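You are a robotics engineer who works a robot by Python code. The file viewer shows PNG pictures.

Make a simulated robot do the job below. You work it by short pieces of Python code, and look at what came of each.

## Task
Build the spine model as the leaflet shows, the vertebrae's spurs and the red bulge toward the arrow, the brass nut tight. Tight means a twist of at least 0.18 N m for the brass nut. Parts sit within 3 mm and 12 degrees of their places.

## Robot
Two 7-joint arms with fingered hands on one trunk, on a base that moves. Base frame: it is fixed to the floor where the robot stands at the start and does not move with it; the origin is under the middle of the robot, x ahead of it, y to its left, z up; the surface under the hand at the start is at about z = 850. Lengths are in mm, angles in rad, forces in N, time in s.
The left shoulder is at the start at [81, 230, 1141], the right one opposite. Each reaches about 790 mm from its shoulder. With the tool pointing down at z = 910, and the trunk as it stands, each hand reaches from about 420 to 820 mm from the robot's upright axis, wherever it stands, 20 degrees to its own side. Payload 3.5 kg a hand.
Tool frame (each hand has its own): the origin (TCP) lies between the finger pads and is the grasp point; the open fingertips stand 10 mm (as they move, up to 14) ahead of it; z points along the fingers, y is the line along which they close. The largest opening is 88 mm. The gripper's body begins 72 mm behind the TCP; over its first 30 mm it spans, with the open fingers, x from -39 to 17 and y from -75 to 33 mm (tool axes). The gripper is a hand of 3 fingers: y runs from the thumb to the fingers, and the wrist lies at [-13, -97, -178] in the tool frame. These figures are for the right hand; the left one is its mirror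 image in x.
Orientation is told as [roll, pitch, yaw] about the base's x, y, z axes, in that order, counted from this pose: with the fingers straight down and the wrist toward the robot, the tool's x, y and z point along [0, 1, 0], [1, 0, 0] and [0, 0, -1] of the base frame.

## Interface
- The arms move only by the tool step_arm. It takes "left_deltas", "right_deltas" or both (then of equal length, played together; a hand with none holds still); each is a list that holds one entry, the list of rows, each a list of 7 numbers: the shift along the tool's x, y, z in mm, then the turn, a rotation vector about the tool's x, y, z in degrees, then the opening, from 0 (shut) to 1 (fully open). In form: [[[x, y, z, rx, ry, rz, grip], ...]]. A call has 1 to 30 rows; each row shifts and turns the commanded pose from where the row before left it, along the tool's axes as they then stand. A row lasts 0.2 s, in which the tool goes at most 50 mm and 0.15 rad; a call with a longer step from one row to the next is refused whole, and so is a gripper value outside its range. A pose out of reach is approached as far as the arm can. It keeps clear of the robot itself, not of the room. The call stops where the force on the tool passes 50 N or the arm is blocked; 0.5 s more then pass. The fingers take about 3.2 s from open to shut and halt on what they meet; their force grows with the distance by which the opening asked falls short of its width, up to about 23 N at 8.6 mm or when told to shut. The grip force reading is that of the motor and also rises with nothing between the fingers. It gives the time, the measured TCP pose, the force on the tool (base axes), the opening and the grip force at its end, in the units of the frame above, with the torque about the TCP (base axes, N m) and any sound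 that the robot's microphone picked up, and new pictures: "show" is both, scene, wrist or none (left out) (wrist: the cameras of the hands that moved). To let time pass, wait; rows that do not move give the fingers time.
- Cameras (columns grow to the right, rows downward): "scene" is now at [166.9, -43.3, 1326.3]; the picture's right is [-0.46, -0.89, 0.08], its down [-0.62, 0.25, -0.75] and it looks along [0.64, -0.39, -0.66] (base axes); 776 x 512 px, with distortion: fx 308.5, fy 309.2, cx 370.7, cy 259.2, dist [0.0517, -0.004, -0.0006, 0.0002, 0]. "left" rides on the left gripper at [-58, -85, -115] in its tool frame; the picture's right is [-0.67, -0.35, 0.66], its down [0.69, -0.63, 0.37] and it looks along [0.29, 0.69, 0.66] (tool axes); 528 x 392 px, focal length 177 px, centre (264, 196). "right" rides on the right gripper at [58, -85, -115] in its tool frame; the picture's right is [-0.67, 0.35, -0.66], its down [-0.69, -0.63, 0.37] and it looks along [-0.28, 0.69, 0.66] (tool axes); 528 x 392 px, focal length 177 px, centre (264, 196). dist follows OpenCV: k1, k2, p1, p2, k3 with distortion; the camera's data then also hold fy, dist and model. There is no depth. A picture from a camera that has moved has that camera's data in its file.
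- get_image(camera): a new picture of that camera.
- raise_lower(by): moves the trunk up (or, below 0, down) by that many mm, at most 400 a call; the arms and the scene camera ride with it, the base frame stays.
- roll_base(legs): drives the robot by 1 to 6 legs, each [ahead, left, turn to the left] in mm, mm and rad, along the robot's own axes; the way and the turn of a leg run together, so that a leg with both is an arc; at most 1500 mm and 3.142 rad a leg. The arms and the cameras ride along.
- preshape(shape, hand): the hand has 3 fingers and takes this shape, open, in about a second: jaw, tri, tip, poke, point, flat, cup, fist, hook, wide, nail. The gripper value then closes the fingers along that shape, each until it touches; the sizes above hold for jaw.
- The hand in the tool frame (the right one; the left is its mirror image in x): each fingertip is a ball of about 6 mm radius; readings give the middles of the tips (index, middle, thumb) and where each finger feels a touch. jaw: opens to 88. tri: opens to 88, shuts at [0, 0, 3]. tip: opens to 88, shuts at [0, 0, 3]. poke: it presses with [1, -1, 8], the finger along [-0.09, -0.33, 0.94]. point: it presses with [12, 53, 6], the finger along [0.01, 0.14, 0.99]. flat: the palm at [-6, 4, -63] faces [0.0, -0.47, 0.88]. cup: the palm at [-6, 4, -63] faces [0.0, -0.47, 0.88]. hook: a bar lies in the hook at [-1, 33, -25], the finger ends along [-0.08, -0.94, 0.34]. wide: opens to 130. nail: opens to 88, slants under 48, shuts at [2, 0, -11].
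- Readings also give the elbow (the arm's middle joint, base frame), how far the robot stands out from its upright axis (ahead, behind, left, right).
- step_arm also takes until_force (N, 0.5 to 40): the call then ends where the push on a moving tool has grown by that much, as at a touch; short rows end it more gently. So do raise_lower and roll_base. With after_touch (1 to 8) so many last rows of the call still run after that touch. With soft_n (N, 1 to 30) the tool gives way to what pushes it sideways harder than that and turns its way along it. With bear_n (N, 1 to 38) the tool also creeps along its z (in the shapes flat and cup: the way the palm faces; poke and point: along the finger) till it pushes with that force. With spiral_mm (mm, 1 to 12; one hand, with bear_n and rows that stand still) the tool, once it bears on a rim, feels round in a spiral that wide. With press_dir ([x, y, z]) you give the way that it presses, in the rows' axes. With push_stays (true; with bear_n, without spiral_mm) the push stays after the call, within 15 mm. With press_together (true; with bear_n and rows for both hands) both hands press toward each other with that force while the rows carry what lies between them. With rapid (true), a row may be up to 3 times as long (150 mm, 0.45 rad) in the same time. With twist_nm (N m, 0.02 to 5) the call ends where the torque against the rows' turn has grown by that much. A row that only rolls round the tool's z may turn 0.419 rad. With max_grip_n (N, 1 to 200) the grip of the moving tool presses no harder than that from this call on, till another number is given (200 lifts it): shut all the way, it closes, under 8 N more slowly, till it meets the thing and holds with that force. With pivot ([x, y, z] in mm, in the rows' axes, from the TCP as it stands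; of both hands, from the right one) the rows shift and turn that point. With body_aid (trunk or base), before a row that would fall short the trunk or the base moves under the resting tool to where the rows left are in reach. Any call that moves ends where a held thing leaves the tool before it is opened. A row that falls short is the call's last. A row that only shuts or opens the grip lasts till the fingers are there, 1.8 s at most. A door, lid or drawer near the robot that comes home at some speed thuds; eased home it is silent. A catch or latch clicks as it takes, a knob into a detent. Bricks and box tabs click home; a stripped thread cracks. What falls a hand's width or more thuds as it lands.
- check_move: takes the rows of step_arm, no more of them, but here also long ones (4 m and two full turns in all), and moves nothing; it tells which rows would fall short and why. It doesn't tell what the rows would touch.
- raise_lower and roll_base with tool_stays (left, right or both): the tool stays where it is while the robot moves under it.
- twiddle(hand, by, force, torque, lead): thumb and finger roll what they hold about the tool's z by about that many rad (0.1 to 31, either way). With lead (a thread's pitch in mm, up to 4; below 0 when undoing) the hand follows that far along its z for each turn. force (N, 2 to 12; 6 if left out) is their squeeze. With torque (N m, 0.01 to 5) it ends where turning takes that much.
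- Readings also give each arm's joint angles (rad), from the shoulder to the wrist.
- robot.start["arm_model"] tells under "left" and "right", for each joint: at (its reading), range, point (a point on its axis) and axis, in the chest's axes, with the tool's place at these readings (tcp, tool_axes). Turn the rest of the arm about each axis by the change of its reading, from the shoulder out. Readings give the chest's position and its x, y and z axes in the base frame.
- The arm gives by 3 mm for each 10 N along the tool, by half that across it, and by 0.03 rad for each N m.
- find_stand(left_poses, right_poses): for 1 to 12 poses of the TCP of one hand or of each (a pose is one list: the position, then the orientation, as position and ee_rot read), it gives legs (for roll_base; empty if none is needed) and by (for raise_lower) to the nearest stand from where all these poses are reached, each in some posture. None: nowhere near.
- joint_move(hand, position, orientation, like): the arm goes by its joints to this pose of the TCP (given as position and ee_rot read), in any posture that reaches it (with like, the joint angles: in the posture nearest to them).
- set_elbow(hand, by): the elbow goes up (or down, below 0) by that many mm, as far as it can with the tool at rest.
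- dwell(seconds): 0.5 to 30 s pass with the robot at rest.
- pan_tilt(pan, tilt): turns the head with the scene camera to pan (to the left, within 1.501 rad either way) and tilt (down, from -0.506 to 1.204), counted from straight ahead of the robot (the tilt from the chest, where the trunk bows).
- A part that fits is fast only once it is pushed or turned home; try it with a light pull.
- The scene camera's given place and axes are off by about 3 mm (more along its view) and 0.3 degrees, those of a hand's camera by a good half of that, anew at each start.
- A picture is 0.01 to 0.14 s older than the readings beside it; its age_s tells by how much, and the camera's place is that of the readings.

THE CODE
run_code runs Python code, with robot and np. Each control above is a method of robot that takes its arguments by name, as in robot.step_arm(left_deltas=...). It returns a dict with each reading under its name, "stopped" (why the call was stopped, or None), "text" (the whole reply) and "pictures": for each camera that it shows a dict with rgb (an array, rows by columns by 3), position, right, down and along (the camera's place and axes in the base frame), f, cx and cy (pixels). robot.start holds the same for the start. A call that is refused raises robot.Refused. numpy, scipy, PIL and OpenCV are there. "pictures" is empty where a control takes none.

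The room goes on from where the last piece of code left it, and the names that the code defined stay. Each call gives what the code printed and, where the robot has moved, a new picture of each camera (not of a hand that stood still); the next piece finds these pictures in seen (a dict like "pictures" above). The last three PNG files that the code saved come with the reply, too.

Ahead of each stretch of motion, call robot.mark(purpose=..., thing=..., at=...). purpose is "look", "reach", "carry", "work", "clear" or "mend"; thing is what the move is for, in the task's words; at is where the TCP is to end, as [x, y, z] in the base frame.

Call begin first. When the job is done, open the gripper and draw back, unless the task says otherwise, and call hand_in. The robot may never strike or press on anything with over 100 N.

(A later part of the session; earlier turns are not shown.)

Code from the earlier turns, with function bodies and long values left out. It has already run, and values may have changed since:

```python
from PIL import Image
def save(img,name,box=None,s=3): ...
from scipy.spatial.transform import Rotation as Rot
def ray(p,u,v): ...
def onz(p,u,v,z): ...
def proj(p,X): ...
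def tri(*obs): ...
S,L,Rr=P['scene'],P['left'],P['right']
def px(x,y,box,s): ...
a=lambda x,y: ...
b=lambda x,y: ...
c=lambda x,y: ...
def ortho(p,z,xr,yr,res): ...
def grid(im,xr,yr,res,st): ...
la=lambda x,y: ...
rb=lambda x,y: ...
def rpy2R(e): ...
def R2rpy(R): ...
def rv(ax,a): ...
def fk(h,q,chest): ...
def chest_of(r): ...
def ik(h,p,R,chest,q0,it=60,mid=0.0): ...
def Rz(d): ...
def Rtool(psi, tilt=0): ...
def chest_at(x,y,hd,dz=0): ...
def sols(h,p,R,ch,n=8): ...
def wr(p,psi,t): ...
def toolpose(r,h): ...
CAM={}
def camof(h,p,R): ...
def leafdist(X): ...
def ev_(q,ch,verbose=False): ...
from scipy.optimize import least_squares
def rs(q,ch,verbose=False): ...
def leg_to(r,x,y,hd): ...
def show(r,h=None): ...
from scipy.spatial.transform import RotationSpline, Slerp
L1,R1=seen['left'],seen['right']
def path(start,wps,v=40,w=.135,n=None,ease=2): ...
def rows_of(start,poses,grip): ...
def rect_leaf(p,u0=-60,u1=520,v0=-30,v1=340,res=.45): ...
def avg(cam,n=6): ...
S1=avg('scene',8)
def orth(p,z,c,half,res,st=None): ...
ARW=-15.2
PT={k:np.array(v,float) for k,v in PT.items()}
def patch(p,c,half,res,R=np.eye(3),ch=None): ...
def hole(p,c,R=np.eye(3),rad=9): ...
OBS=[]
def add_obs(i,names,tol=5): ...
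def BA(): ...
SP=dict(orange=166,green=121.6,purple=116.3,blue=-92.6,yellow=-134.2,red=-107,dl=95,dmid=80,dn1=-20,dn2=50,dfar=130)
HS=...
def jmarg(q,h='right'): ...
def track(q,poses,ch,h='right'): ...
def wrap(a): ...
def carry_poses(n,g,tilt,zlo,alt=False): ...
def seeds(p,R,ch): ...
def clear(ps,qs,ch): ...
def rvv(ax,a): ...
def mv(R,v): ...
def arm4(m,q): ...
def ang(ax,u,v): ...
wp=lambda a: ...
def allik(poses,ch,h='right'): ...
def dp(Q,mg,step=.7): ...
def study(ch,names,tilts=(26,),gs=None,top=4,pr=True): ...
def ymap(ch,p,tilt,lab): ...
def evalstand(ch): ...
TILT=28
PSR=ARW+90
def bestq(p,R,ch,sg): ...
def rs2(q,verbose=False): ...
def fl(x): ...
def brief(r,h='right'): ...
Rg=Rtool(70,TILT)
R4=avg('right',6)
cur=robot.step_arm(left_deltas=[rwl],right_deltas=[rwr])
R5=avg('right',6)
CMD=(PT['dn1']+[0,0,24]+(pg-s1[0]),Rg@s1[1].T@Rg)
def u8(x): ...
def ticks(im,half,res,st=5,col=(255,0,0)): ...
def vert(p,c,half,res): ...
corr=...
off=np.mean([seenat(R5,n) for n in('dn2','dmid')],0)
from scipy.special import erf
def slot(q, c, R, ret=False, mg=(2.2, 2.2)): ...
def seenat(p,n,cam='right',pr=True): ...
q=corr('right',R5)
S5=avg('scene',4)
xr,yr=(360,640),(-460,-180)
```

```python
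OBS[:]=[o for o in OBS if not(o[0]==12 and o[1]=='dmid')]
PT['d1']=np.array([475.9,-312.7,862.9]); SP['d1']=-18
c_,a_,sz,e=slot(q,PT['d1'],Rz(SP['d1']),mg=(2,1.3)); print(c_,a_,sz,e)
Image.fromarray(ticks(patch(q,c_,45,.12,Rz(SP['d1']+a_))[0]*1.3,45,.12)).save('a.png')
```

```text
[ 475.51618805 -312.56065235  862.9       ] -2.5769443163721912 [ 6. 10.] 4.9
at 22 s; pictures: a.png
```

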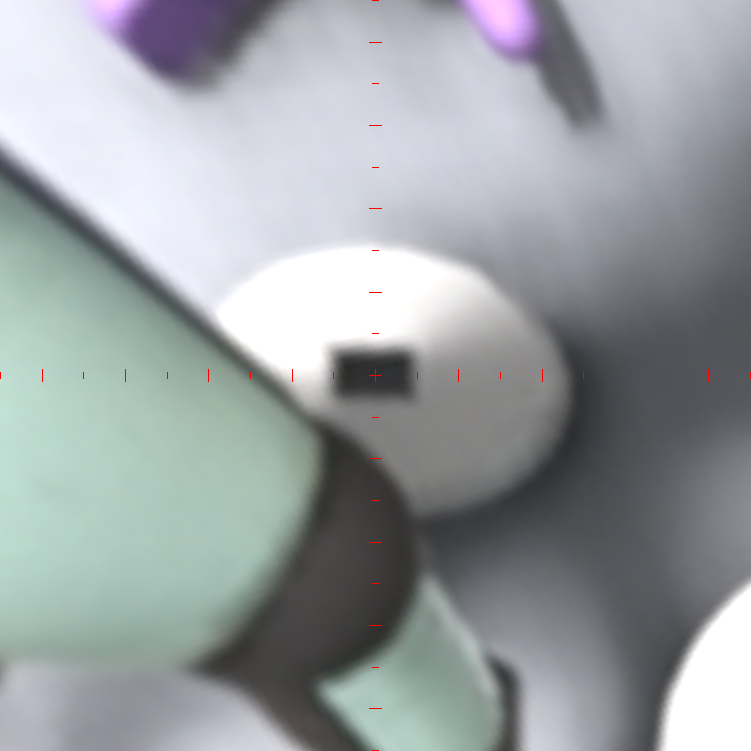

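```python
PT['d1']=c_; SP['d1']=-20.6
PP=np.array([.3,0,3.5])
def pinch(r=None):
    p,R=toolpose(r or cur,'right'); return p+R@PP
def tcp(c,R): return np.array(c,float)-R@PP
def go(wps,grip,v=40,w=.135,n=None,ease=2,extra=(),check=False,**kw):
    global cur,CMD
    ps=path(CMD,wps,v=v,w=w,n=n,ease=ease); rw=rows_of(CMD,ps,grip)+[list(e) for e in extra]
    if check: return ps,rw
    for i in range(0,len(rw),30):
        cur=robot.step_arm(right_deltas=[rw[i:i+30]],**kw)
        if cur['stopped']: break
    CMD=ps[-1] if not cur['stopped'] else (toolpose(cur,'right')[0],ps[-1][1])
    brief(cur); print('  pinch',pinch().round(1),'meas-cmd',(toolpose(cur,'right')[0]-CMD[0]).round(1)); return cur
def nudge(c,R=None):
    p,Rm=toolpose(cur,'right'); R=Rm if R is None else R
    return CMD[0]+tcp(c,R)-p, R@Rm.T@CMD[1]
def at(c,R): return tcp(c,R),R
tg=PT['d1']; Rg=Rtool(69.4,TILT)
robot.mark(purpose='reach',thing='white disc',at=fl(tcp([tg[0],tg[1],860.3],Rg)))
go([nudge([tg[0]-3,tg[1]+2,880],Rg),nudge([tg[0],tg[1],872],Rg),nudge([tg[0],tg[1],864],Rg)],.56,v=18,ease=1)
R6=avg('right',4); save(R6['rgb'],'a.png',(190,170,330,300),7)
seenat(R6,'d1')
```

```text
t 23.9 stop None p [ 477.2 -314.8  867.6] psi 69.6 tilt 27.9 side 0.1 F [0.4, 0.3, 0.3] T [-0.03, 0.0, -0.01] w 49.7 gf 0.2 
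  tips [[0.6, 31.2, 3.9], [-8.2, -2.9, -39.1], [-0.2, -31.6, 2.6]] q [0.401, 1.677, -1.588, 1.456, -0.262, 1.114, 0.909]
  pinch [ 475.4 -314.1  864.6] meas-cmd [ 0.2 -0.7  0.4]
d1 off [-0.56  1.09  0.  ] yaw -21.9 [ 5.8 10. ] 6.3
at 24 s; pictures: scene, right, a.png
```

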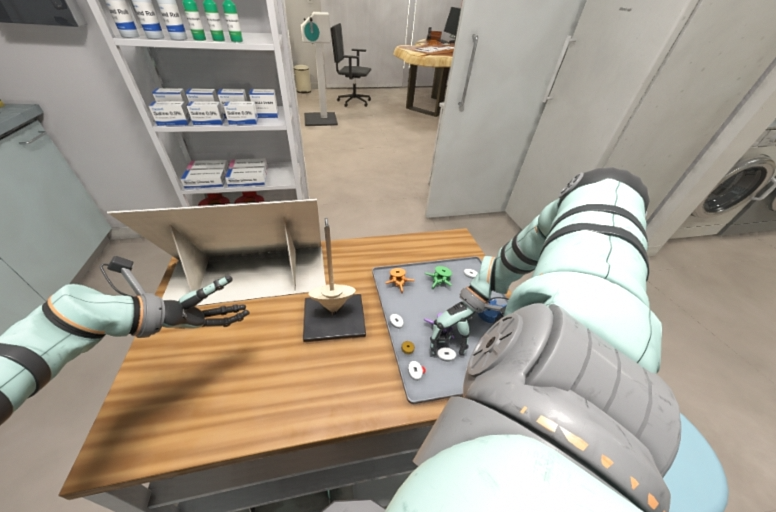

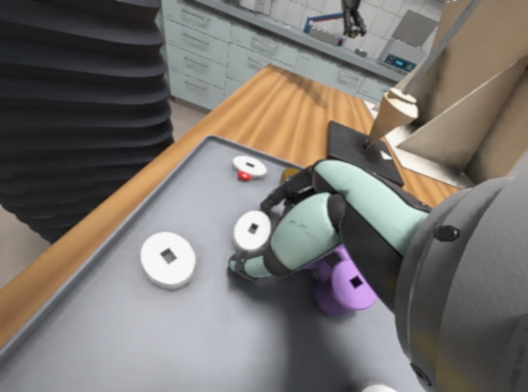

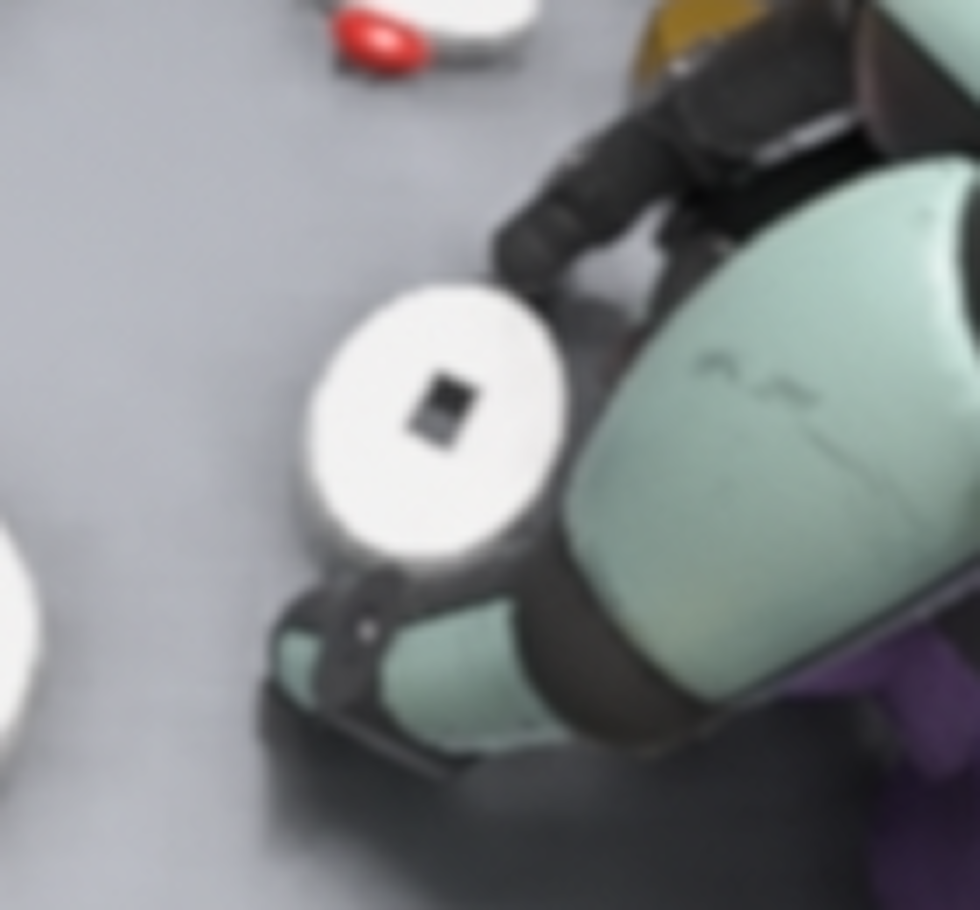

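```python
tg=PT['d1']+seenat(R6,'d1'); Rg=Rtool(69,TILT)
go([nudge([tg[0],tg[1],862],Rg),nudge([tg[0],tg[1],856.5],Rg)],.56,v=1.2,ease=0,until_force=2)
```

```text
d1 off [-0.56  1.09  0.  ] yaw -21.9 [ 5.8 10. ] 6.3
t 25.4 stop stopped in row 5 (right hand): the force on the tool changed by as much as was asked; the commanded pose now lies on the row's line, as far along as the tool got p [ 476.5 -312.5  864.8] psi 69.2 tilt 28.1 side 0.0 F [0.2, -0.3, 0.3] T [-0.02, 0.0, 0.02] w 49.2 gf 0.1 
  tips [[0.6, 31.2, 3.9], [-8.2, -2.9, -39.1], [-0.2, -31.6, 2.6]] q [0.398, 1.67, -1.587, 1.457, -0.251, 1.1, 0.915]
   right_touch [None, None, [-3.6, -34.0, 10.0]]
   stopped in row 5 (right hand) the force on the tool changed by as much as was asked; the commanded pose now lies on the row's line, as far along as the tool got
  pinch [ 474.7 -311.8  861.9] meas-cmd [0. 0. 0.]
at 25 s; pictures: scene, right
```

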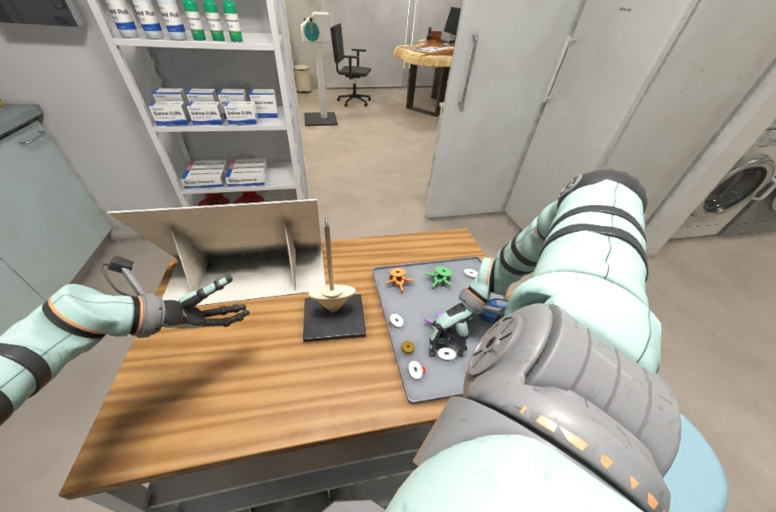

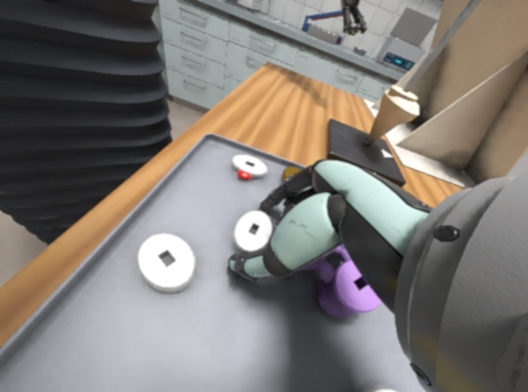

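```python
def grip(g,n=1,**kw):
    global cur
    cur=robot.step_arm(right_deltas=[[[0,0,0,0,0,0,g]]*n],**kw); brief(cur); return cur
def inhand(p,zt,show=None):
    # slot pose relative to the pinch point, part assumed level in the nominal grasp attitude; axes: (-h, closing, up)
    P_,R=toolpose(cur,'right'); F=R@Rtool(90,TILT).T; c0=P_+R@PP
    c_,a_,sz,e=slot(corr('right',p),c0+F[:,2]*zt,F); d=F.T@(c_-c0)
    print('in hand',d.round(2),'yaw %.1f'%a_,sz,e)
    if show: Image.fromarray(ticks(patch(corr('right',p),c0+F[:,2]*zt,40,.1,F)[0],40,.1)).save(show)
    return d,a_
grip(0.,max_grip_n=10)
R7=avg('right',4); inhand(R7,1.,'a.png')
```

```text
t 26.7 stop None p [ 476.4 -312.4  864.9] psi 69.2 tilt 28.1 side 0.0 F [-0.3, 0.1, 1.0] T [0.02, 0.03, 0.01] w 36.0 gf 9.9 
  tips [[0.4, 24.4, 2.8], [-8.4, -2.7, -44.3], [-0.5, -24.5, 2.9]] q [0.398, 1.67, -1.587, 1.457, -0.25, 1.1, 0.915]
   left_mean force [-0.05, -0.01, 0.0]
   right_mean force [0.16, -0.02, 0.34]
   right_touch [[-1.7, 21.6, 3.2], None, [-1.4, -21.8, 3.7]]
in hand [2.09 0.06 1.  ] yaw -0.4 [5.8 9.9] 6.5
at 27 s; pictures: scene, right, a.png
```

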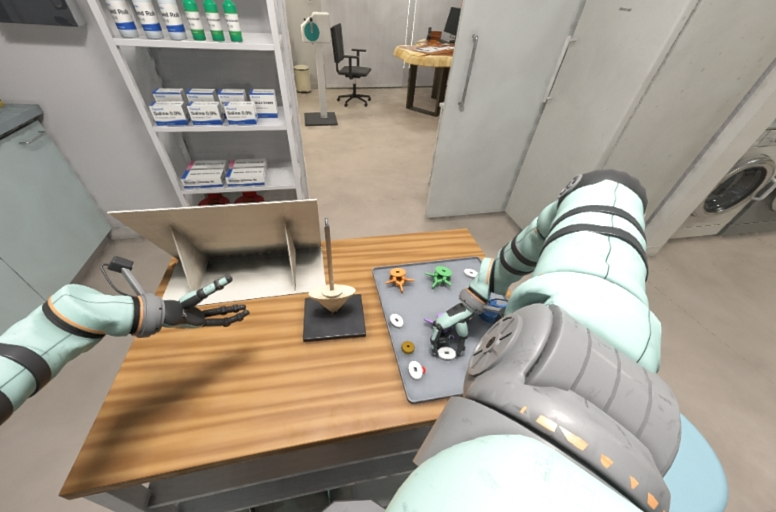

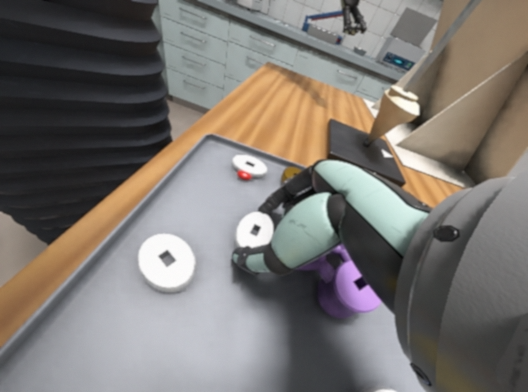

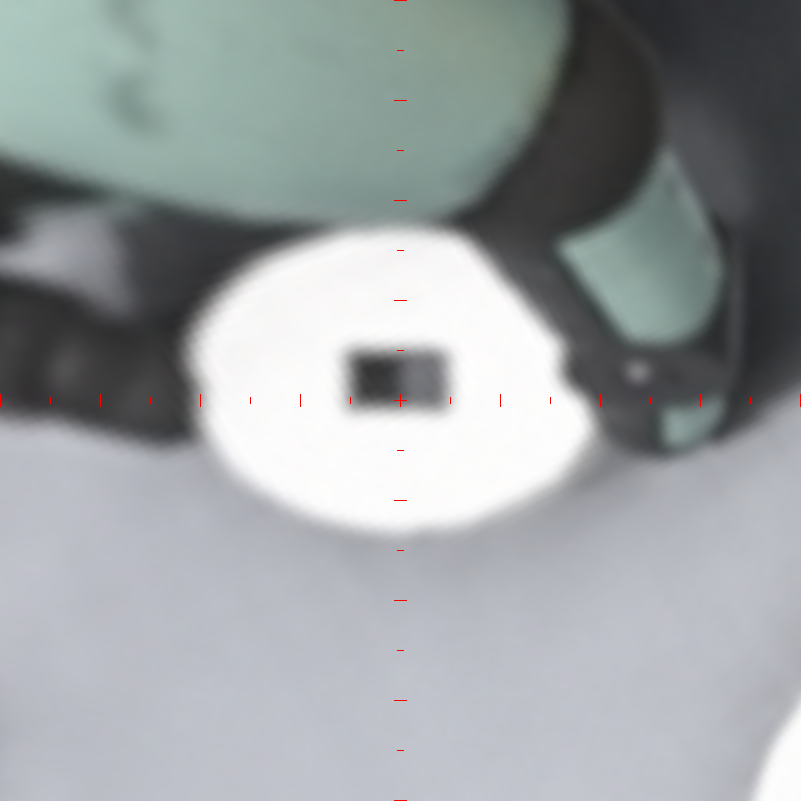

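```python
ROD=np.array([670.3,-103.3]); ZT=1156.
FR=Rz(ARW); RR_=Rtool(PSR,TILT)
dI,aI=inhand(R7,1.)
hov=np.array([*ROD,1171.])-FR@[dI[0],dI[1],0]
robot.mark(purpose='carry',thing='white disc',at=fl(tcp([hov[0],hov[1],962],RR_)))
c0=pinch()
wps=[at(c0+[0,0,45],CMD[1]),at([560,-225,1110],Rtool(73,TILT)),at(hov+[-35,-38,18],RR_),at(hov+[-3,-3,10],RR_),at(hov,RR_)]
ps,rw=go(wps,0.,check=True); print(len(rw),robot.check_move(right_deltas=[rw])['text'])
go(wps,0.)
def side(p,c,half,res):
    return vert(p,c,half,res)[0]
def views(zt=1.,zc=1160,half=36):
    global Rv,Lv,Sv
    Rv,Lv,Sv=avg('right',4),avg('left',6),avg('scene',6)
    P_,R=toolpose(cur,'right'); F=R@Rtool(90,TILT).T; res=half/240
    Image.fromarray(np.hstack([ticks(patch(corr('right',Rv),P_+R@PP+F[:,2]*zt,half,res,F)[0],half,res),side(corr('left',Lv),(*ROD,zc),half,res),side(corr('scene',Sv),(*ROD,zc),half,res)])).save('a.png')
views(); inhand(Rv,1.)
```

```text
in hand [2.09 0.06 1.  ] yaw -0.4 [5.8 9.9] 6.5
15 every row is in reach
right fingertips at the last pose, as now bent (base frame): [[676.0, -80.0, 1171.0], [697.0, -114.0, 1209.0], [663.0, -127.0, 1171.0]]
t 30.2 stop None p [ 673.1 -104.3 1175.6] psi 75.2 tilt 28.1 side 0.1 F [-0.7, 0.4, 0.1] T [-0.04, -0.01, 0.0] w 35.6 gf 10.3 
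  tips [[0.4, 24.4, 2.8], [-8.0, -2.2, -48.9], [-0.5, -24.5, 2.9]] q [1.066, 1.525, -0.946, 1.309, -1.232, 1.733, 1.963]
   right_touch [[-1.2, 21.0, 3.3], None, [-0.2, -21.4, 1.7]]
  pinch [ 671.3 -103.8 1172.7] meas-cmd [ 3.  -1.   1.7]
in hand [-0.46  1.57  1.  ] yaw -1.5 [5.7 5.5] 10.2
at 30 s; pictures: scene, right, a.png
```

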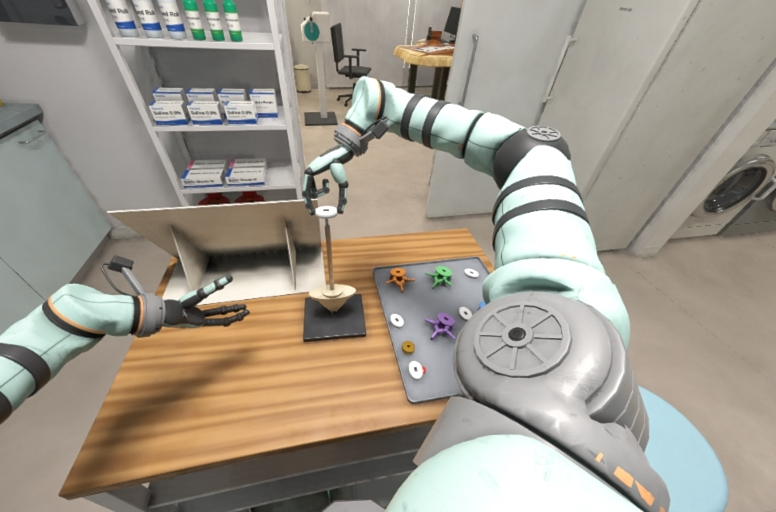

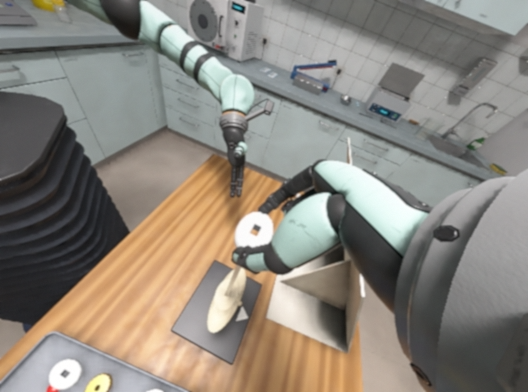

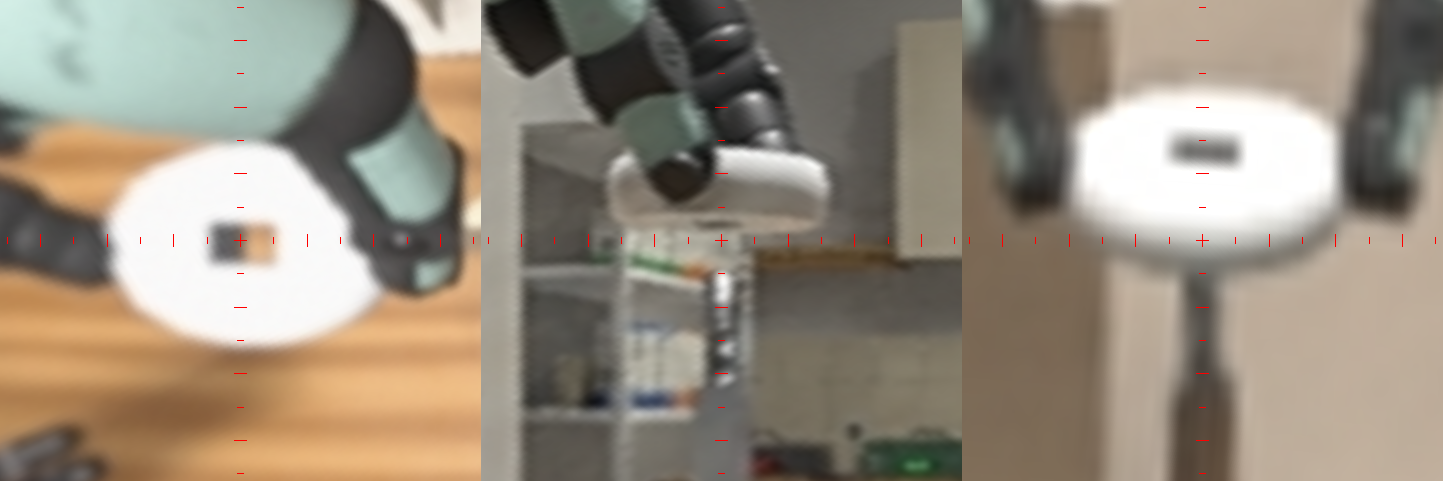

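```python
r_=robot.get_image(camera='right'); print(r_.keys(), r_['text'][:300])
def pose_from(p,h='right'):
    M=np.stack([p['right'],p['down'],p['along']],1); R=M@CAM[h]['R'].T; u,_,vt=np.linalg.svd(R); R=u@vt; return p['position']-R@CAM[h]['p'],R
for nm,p_ in (('R4',R4),('R5',R5),('R6',R6),('R7',R7),('Rv',Rv),('now',r_['pictures']['right'])): print(nm,pose_from(p_)[0].round(1),R2rpy(pose_from(p_)[1]).round(3))
print(CMD[0].round(1),R2rpy(CMD[1]).round(3),CAM['right']['p'])
```

```text
dict_keys(['stopped', 'text', 'taken', 'pictures']) taken
R4 [ 427.9 -284.9  984.8] [ 4.890e-01 -1.000e-03  1.225e+00]
R5 [ 428.5 -285.1  893.1] [ 0.489 -0.002  1.215]
R6 [ 476.5 -314.9  866.9] [ 0.487 -0.002  1.217]
R7 [ 476.4 -313.5  865. ] [ 0.486 -0.002  1.207]
Rv [ 670.8 -104.2 1173.8] [ 0.49  -0.003  1.311]
now [ 670.8 -104.2 1173.8] [ 0.49  -0.003  1.311]
[ 670.1 -103.3 1173.9] [0.489 0.    1.306] [  57.5         -83.78475807 -115.28384239]
at 30 s; pictures: none, as the robot has not moved
```

```python
CAM['right']['p']=np.array([57.8,-84.8,-115.2])
def rest():
    return pose_from(robot.get_image(camera='right')['pictures']['right'])
def pinch(r=None):
    p,R=rest(); return p+R@PP
def nudge(c,R=None):
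    p,Rm=rest(); R=Rm if R is None else R
    return CMD[0]+tcp(c,R)-p, R@Rm.T@CMD[1]
def go(wps,grip,v=40,w=.135,n=None,ease=2,extra=(),check=False,**kw):
    global cur,CMD
    ps=path(CMD,wps,v=v,w=w,n=n,ease=ease); rw=rows_of(CMD,ps,grip)+[list(e) for e in extra]
    if check: return ps,rw
    return run(ps,rw,**kw)
def run(ps,rw,**kw):
    global cur,CMD
    for i in range(0,len(rw),30):
        cur=robot.step_arm(right_deltas=[rw[i:i+30]],**kw)
        if cur['stopped']: break
    p,R=rest()
    if cur['stopped']:
        al=[CMD]+ps; bst=None
        for (a_,Ra),(b_,Rb) in zip(al[:-1],al[1:]):
            d=b_-a_; t=np.clip((p-a_)@d/(d@d+1e-9),0,1); x=a_+t*d; e=np.linalg.norm(x-p)
            if bst is None or e<bst[0]: bst=(e,x,Slerp([0,1],Rot.from_matrix([Ra,Rb]))(t).as_matrix())
        CMD=bst[1:]
    else: CMD=ps[-1]
    brief(cur); print('  pinch',(p+R@PP).round(1),'rest-cmd',(p-CMD[0]).round(1)); return cur
def inhand(p,zt,show=None):
    P_,R=pose_from(p); F=R@Rtool(90,TILT).T; c0=P_+R@PP
    q=corr('right',p); q['rgb']=q['rgb'] 
    c_,a_,sz,e=slot(q,c0+F[:,2]*zt,F); d=F.T@(c_-c0)
    print('in hand',d.round(2),'yaw %.1f'%a_,sz,e)
    if show: Image.fromarray(ticks(patch(q,c0+F[:,2]*zt,40,.1,F)[0],40,.1)).save(show)
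    return d,a_
def views(zt=1.,zc=1160,half=36,name='a.png'):
    global Rv,Lv,Sv
    Rv,Lv,Sv=avg('right',4),avg('left',6),avg('scene',6)
    P_,R=pose_from(Rv); F=R@Rtool(90,TILT).T; res=half/240
    Image.fromarray(np.hstack([ticks(patch(corr('right',Rv),P_+R@PP+F[:,2]*zt,half,res,F)[0],half,res),side(corr('left',Lv),(*ROD,zc),half,res),side(corr('scene',Sv),(*ROD,zc),half,res)])).save(name)
def rel(d,s,z,yaw=0,base=None):
    p,R=base or CMD; c=p+R@PP+FR@[d,s,z]; R2=Rz(yaw)@R; return tcp(c,R2),R2
robot.mark(purpose='carry',thing='white disc',at=fl(tcp([*ROD,962],RR_)))
go([rel(-.7,.5,-3),rel(-.7,.5,-45)],0.,v=3,ease=0,until_force=3)
views(zc=pinch()[2]-8)
```

```text
t 34.3 stop None p [ 670.  -102.  1129.3] psi 75.1 tilt 28.0 side 0.0 F [0.7, -0.6, -0.3] T [0.02, 0.04, 0.03] w 35.7 gf 10.4 
  tips [[0.4, 24.4, 2.8], [-8.0, -2.2, -48.9], [-0.5, -24.5, 2.9]] q [0.974, 1.504, -0.949, 1.335, -1.192, 1.625, 1.95]
   right_touch [[-1.1, 21.2, 2.2], None, [-0.9, -21.3, 1.3]]
  pinch [ 668.9 -101.7 1126.9] rest-cmd [1.2 0.5 0.9]
at 34 s; pictures: scene, right, a.png
```

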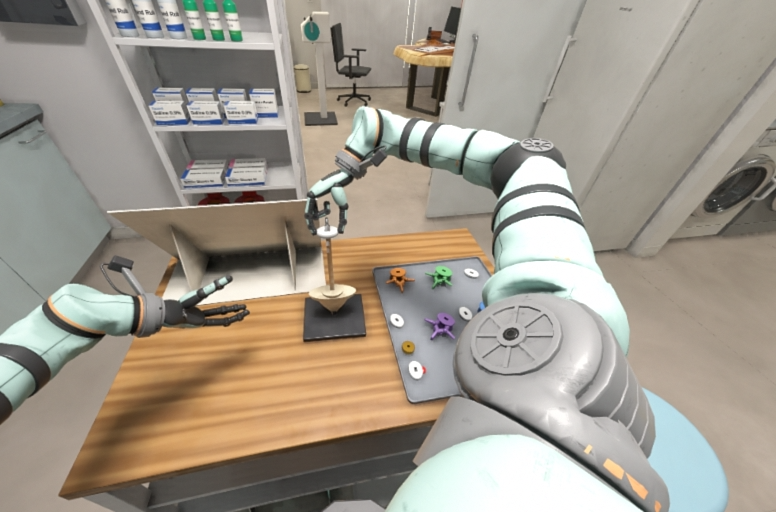

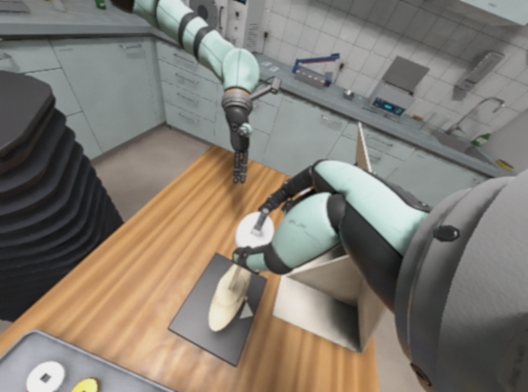

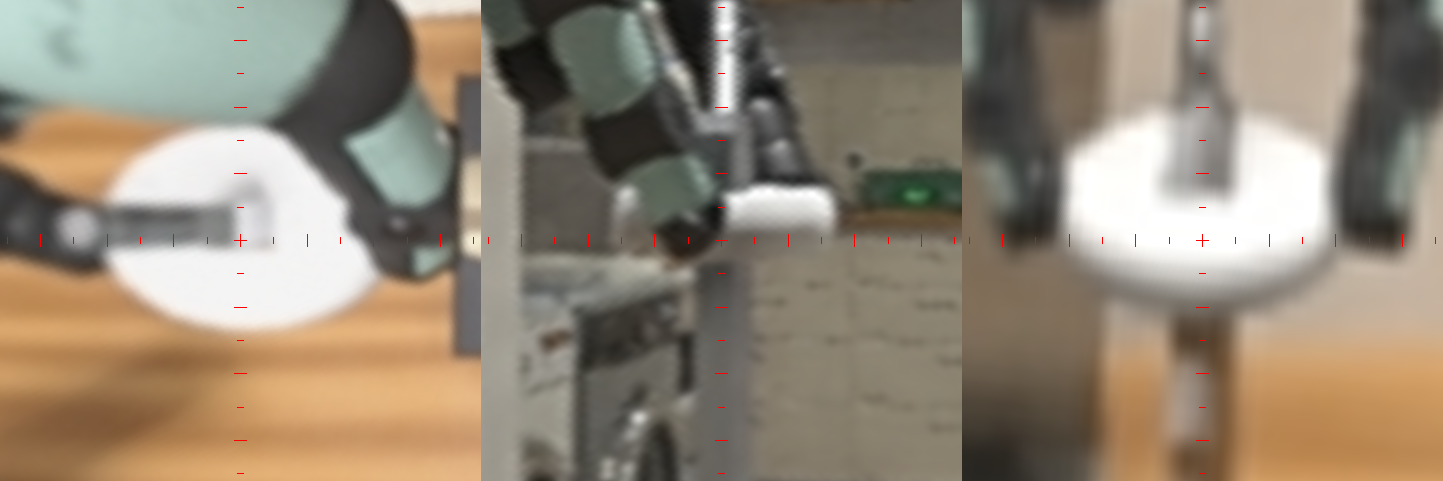

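```python
q=corr('right',Rv); c0=pinch()
Image.fromarray(np.hstack([side(q,(*ROD,c0[2]+50),70,.25),side(corr('left',Lv),(*ROD,c0[2]+80),140,.5)])).save('a.png')
Image.fromarray(np.hstack([side(corr('left',Lv),(*ROD,960),36,.15),side(corr('scene',Sv),(*ROD,960),36,.15),side(corr('scene',S),(*ROD,960),36,.15)])).save('b.png')
```

```text
at 34 s; pictures: a.png, b.png
```

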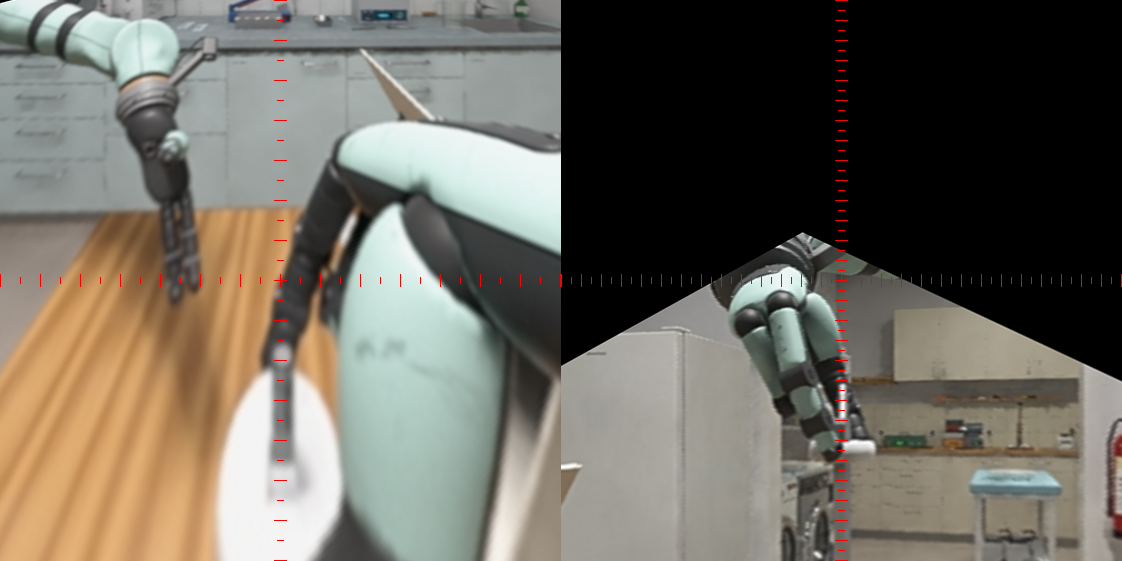

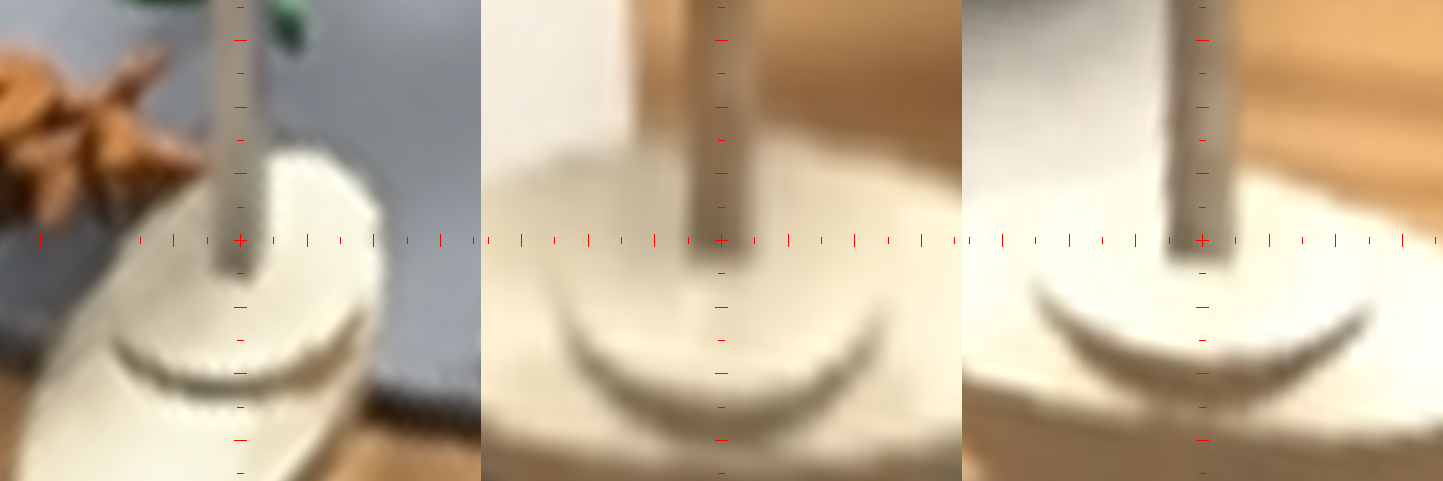

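```python
z0=(CMD[0]+CMD[1]@PP)[2]
ps=path(CMD,[rel(.4,-.4,-10),rel(.4,-.4,972-z0)],v=10,ease=0); ps+=path(ps[-1],[rel(.4,-.4,962-z0)],v=1.5,ease=0)
run(ps,rows_of(CMD,ps,0.),until_force=4)
views(zc=965)
```

```text
t 41.4 stop stopped in row 19 (right hand): the force on the tool changed by as much as was asked; the commanded pose now lies on the row's line, as far along as the tool got p [ 671.1 -103.2  973.8] psi 75.1 tilt 28.0 side 0.0 F [0.7, -2.0, 0.5] T [0.02, -0.02, -0.01] w 35.1 gf 9.7 
  tips [[0.4, 24.4, 2.8], [-8.0, -2.2, -48.9], [-0.5, -24.5, 2.9]] q [0.764, 1.299, -0.997, 1.187, -1.154, 1.412, 1.792]
   right_touch [[-1.4, 20.4, 2.8], None, [-1.3, -22.5, 1.6]]
   stopped in row 19 (right hand) the force on the tool changed by as much as was asked; the commanded pose now lies on the row's line, as far along as the tool got
  pinch [ 667.8 -100.8  971.6] rest-cmd [-0.2  1.9 -0. ]
at 41 s; pictures: scene, right, a.png
```

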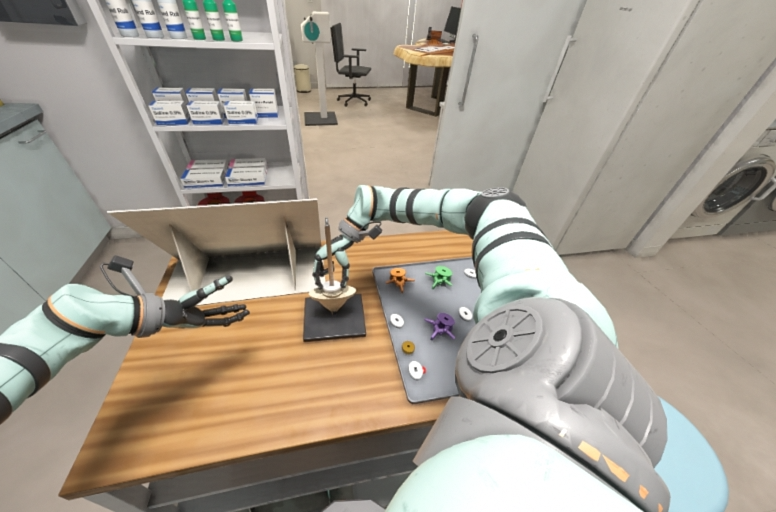

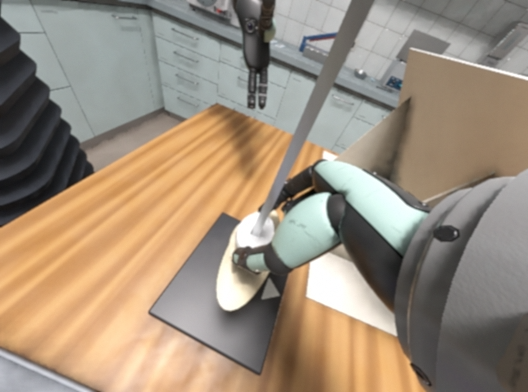

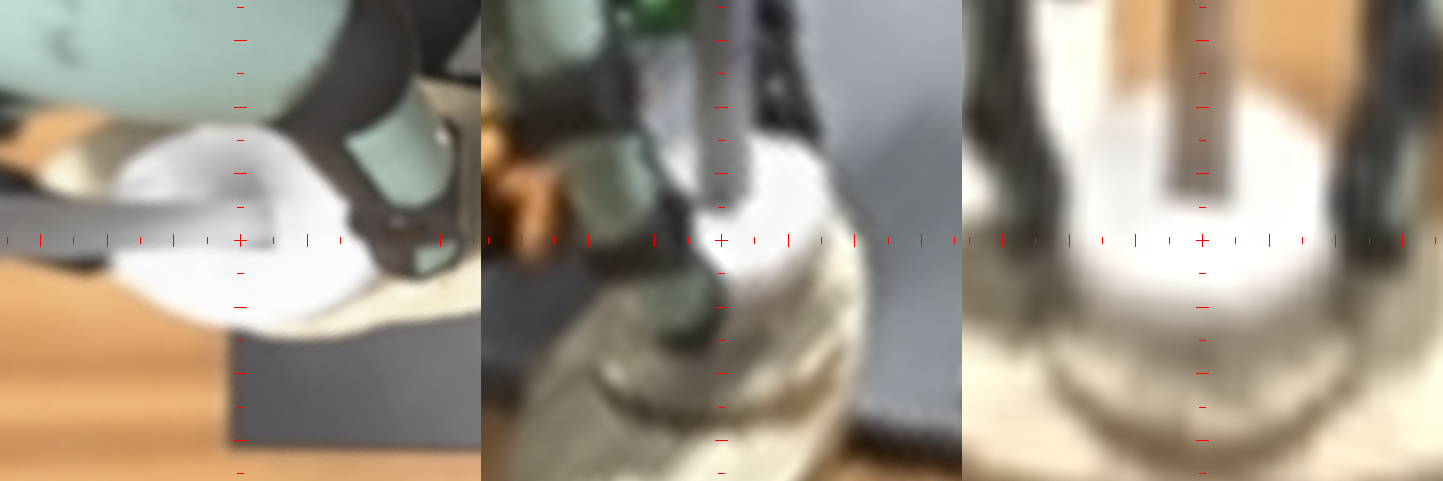

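```python
go([rel(.5,-1,-1.5),rel(.5,-1,-9)],0.,v=1.5,ease=0,until_force=3)
views(zc=965)
```

```text
t 43.5 stop stopped in row 7 (right hand): the force on the tool changed by as much as was asked; the commanded pose now lies on the row's line, as far along as the tool got p [ 670.2 -103.7  968.5] psi 75.1 tilt 28.0 side 0.0 F [0.3, -0.4, 1.6] T [0.04, -0.01, -0.03] w 35.2 gf 9.5 
  tips [[0.4, 24.4, 2.8], [-8.0, -2.2, -48.9], [-0.5, -24.5, 2.9]] q [0.759, 1.286, -1.0, 1.169, -1.154, 1.412, 1.777]
   right_touch [[-1.1, 19.9, 2.8], None, [-1.4, -20.9, 1.9]]
   stopped in row 7 (right hand) the force on the tool changed by as much as was asked; the commanded pose now lies on the row's line, as far along as the tool got
  pinch [ 667.9 -102.4  965.2] rest-cmd [-0.4  1.3 -0. ]
at 43 s; pictures: scene, right, a.png
```

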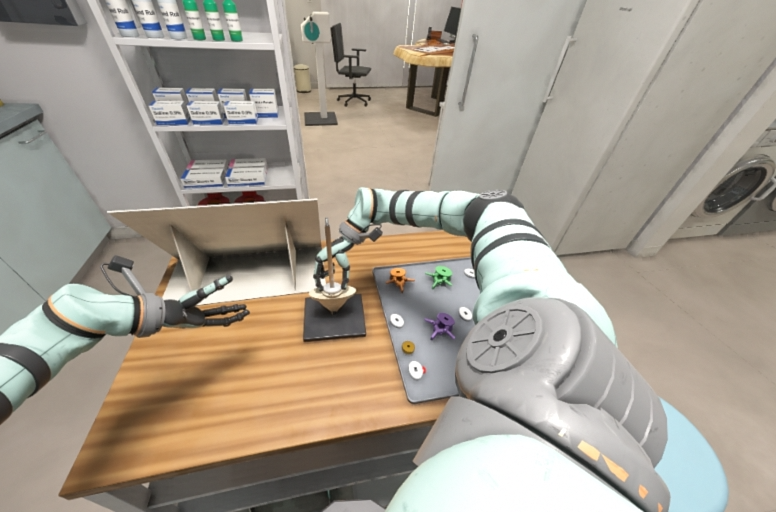

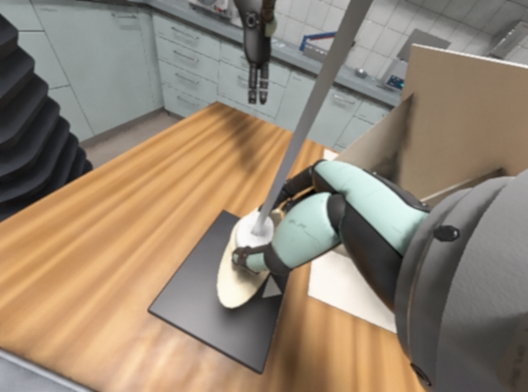

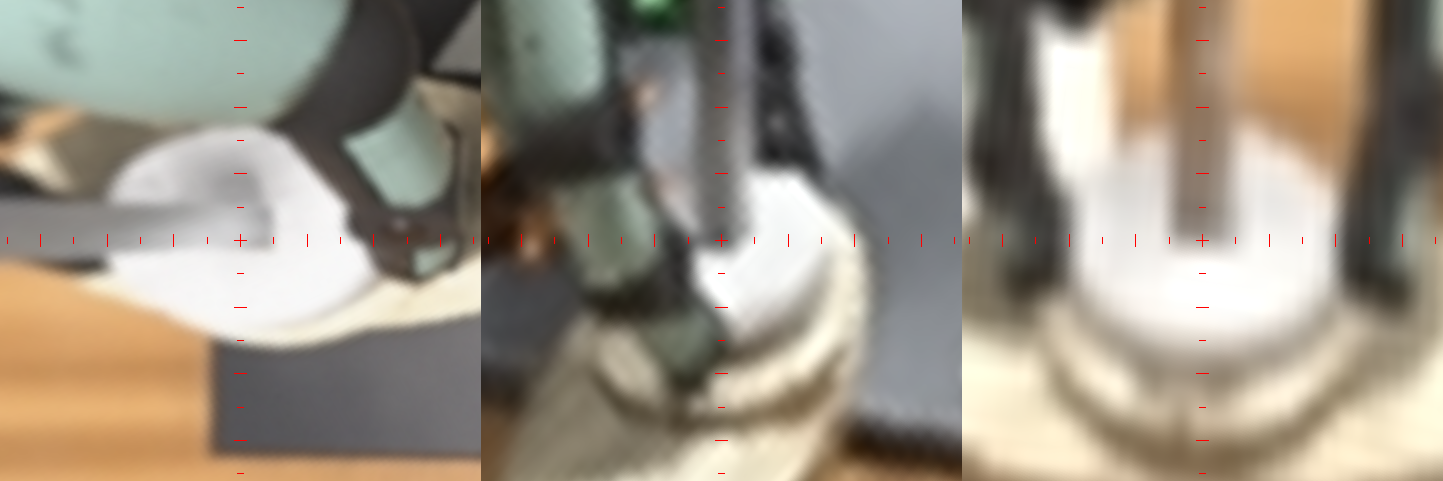

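```python
print((CMD[0]+CMD[1]@PP).round(1))
DO=2.0   # parts settle this far toward the lean side of the pinch point
def gpt(n,psi,z): return np.array([*(PT[n][:2]-DO*Rz(psi-90)[:2,0]),z])
def clearance(ps,g,top):
    w_=g*44+6; S_=np.vstack([HS,[[0,w_,3,8],[0,-w_,3,9],[-8,-3,-40,8]]]); a_=b_=1e9
    for i,(p,R) in enumerate(ps):
        C=p+S_[:,:3]@R.T
        b_=min(b_,min(leafdist(c_)-r_ for c_,r_ in zip(C,S_[:,3])))
        if np.linalg.norm(p[:2]-ROD)>8: a_=min(a_,min(np.linalg.norm(c_-[*ROD,min(c_[2],1156)])-r_-4 for c_,r_ in zip(C,S_[:,3])))
    return 'rod %.0f leaflet %.0f'%(a_,b_)
def leave(n,psi,g,via=(),zh=15,dry=False):
    z0=(CMD[0]+CMD[1]@PP)[2]; Rg=Rtool(psi,TILT); h_=gpt(n,psi,PT[n][2]+zh)
    wps=[rel(9,0,18),rel(26,-8,42),rel(28,-60,50)]+list(via)+[at(h_+[0,0,45],Rg),at(h_,Rg)]
    ps,rw=go(wps,g,check=True); txt=robot.check_move(right_deltas=[rw[:30]])['text']; print(len(rw),txt.split('\n')[0],clearance(ps,g,0))
    if dry or not txt.startswith('every'): return
    robot.mark(purpose='clear',thing=HELD,at=fl(wps[2][0])); grip(g)
    robot.mark(purpose='reach',thing=NAME[n],at=fl(tcp(gpt(n,psi,PT[n][2]-3),Rg))); run(ps,rw)
NAME={n:n+' vertebra' for n in('blue','green','yellow','orange','purple')}; NAME.update({n:'white disc' for n in('dl','dmid','dn2','dfar')},red='disc with the red bulge',nut='brass nut')
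HELD='white disc'; SP['blue']=-92.3
leave('blue',-2.3,.73,via=[at([640,-310,1000],Rtool(45,TILT))])
def lookpart(n,half=60):
    global Rv
    Rv=avg('right',4); o=seenat(Rv,n)
    Image.fromarray(ticks(patch(corr('right',Rv),PT[n]+o,half,half/400,Rz(SP[n]))[0],half,half/400)).save('a.png'); return o
o=lookpart('blue')
```

```text
[ 668.2 -103.7  965.2]
16 every row is in reach rod 15 leaflet 58
t 45.1 stop None p [ 669.7 -103.5  968. ] psi 75.1 tilt 28.1 side 0.0 F [0.8, -0.5, 0.2] T [-0.03, 0.02, 0.01] w 67.4 gf 0.0 
  tips [[-1.3, 37.8, 4.3], [-8.0, -3.0, -39.7], [0.2, -38.9, 2.6]] q [0.756, 1.288, -0.998, 1.173, -1.152, 1.41, 1.778]
   left_mean force [-0.16, -0.1, -0.1]
   right_mean force [0.1, -0.06, 0.63]
t 48.8 stop None p [ 538.2 -469.6  896.1] psi -2.3 tilt 28.4 side -0.3 F [0.1, 0.2, 0.7] T [0.01, 0.02, -0.02] w 67.5 gf 0.0 
  tips [[-1.3, 37.8, 4.3], [-8.0, -3.0, -39.7], [0.2, -38.9, 2.6]] q [-0.297, 1.752, -1.183, 1.314, 0.81, 0.995, 1.077]
  pinch [ 537.6 -468.2  894. ] rest-cmd [-1.1  1.  -1.1]
blue off [ 0.05 -0.01  0.  ] yaw -91.4 [5.6 9.6] 3.8
at 49 s; pictures: scene, right, a.png
```

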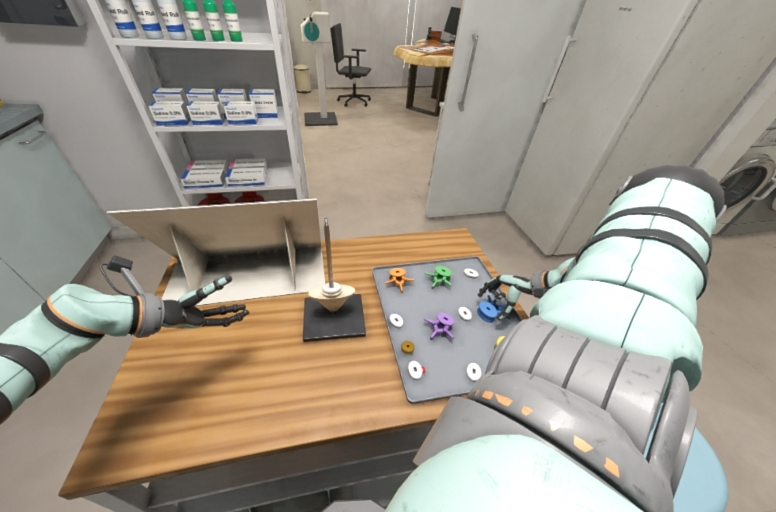

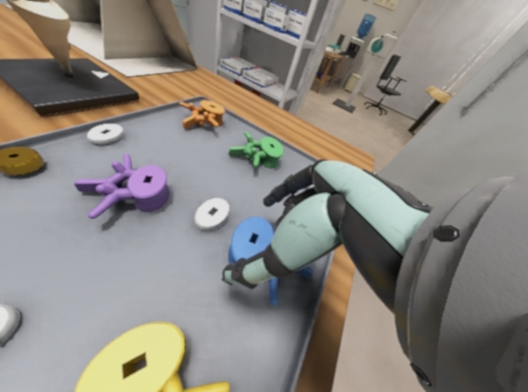

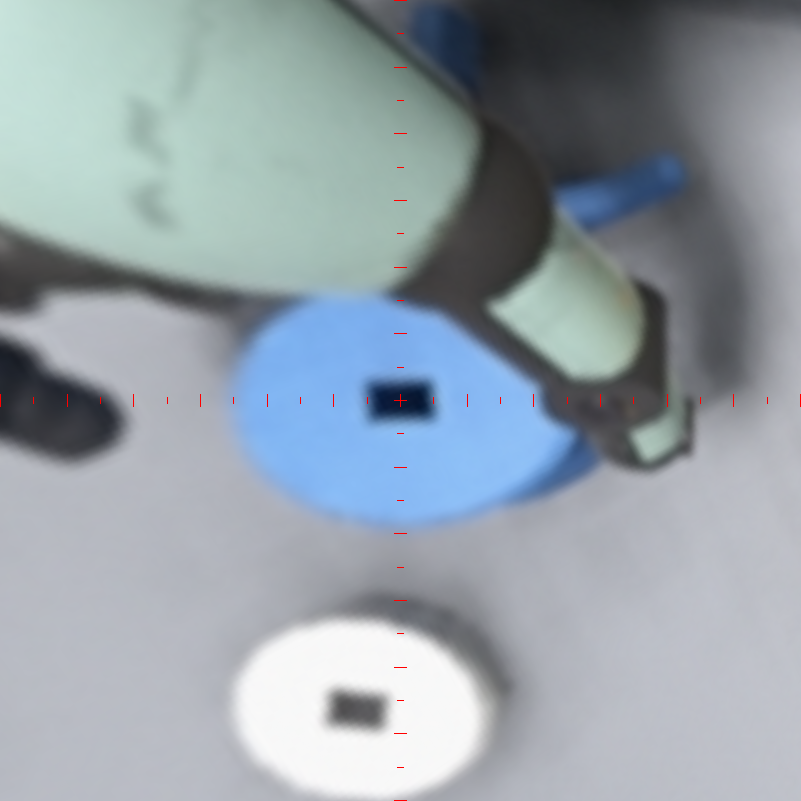

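```python
def take(n,o,yaw,z,g,f=12):
    global HELD,dI,aI,ZG
    PT[n]=PT[n]+o; SP[n]=yaw; Rg=Rtool(yaw+90,TILT); c_=gpt(n,yaw+90,z); z1=pinch()[2]
    go([nudge([c_[0],c_[1],z1-5],Rg),nudge(c_,Rg)],g,v=9,ease=1)
    grip(0.,max_grip_n=f); HELD=NAME[n]; ZG=PT[n][2]-pinch()[2]; print('top above pinch',ZG.round(1))
    dI,aI=inhand(avg('right',4),ZG,'a.png')
take('blue',o,-91.8,876.5,.73)
```

```text
t 49.6 stop None p [ 539.3 -471.   881.2] psi -1.7 tilt 28.1 side 0.0 F [-0.2, -0.8, 0.0] T [-0.02, -0.01, -0.02] w 67.5 gf 0.0 
  tips [[-1.3, 37.8, 4.3], [-8.0, -3.0, -39.7], [0.2, -38.9, 2.6]] q [-0.278, 1.691, -1.18, 1.253, 0.777, 0.988, 1.082]
  pinch [ 538.6 -468.9  877.2] rest-cmd [-1.2  1.4 -0.5]
t 51.5 stop None p [ 539.1 -471.2  881.1] psi -1.7 tilt 28.1 side 0.0 F [-1.1, 0.1, -0.7] T [0.01, 0.01, 0.03] w 43.6 gf 11.9 
  tips [[1.4, 25.8, 2.3], [-8.1, -3.9, -45.0], [0.6, -30.8, 3.4]] q [-0.279, 1.693, -1.18, 1.253, 0.778, 0.988, 1.082]
   left_mean force [-0.06, 0.08, 0.02]
   right_mean force [0.0, -0.01, 0.03]
   right_touch [[0.1, 22.5, 3.2], None, [-0.5, -27.1, 1.6]]
top above pinch 3.0
in hand [ 2.58 -2.22  2.98] yaw 2.4 [5.6 9.7] 3.6
at 52 s; pictures: scene, right, a.png
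```

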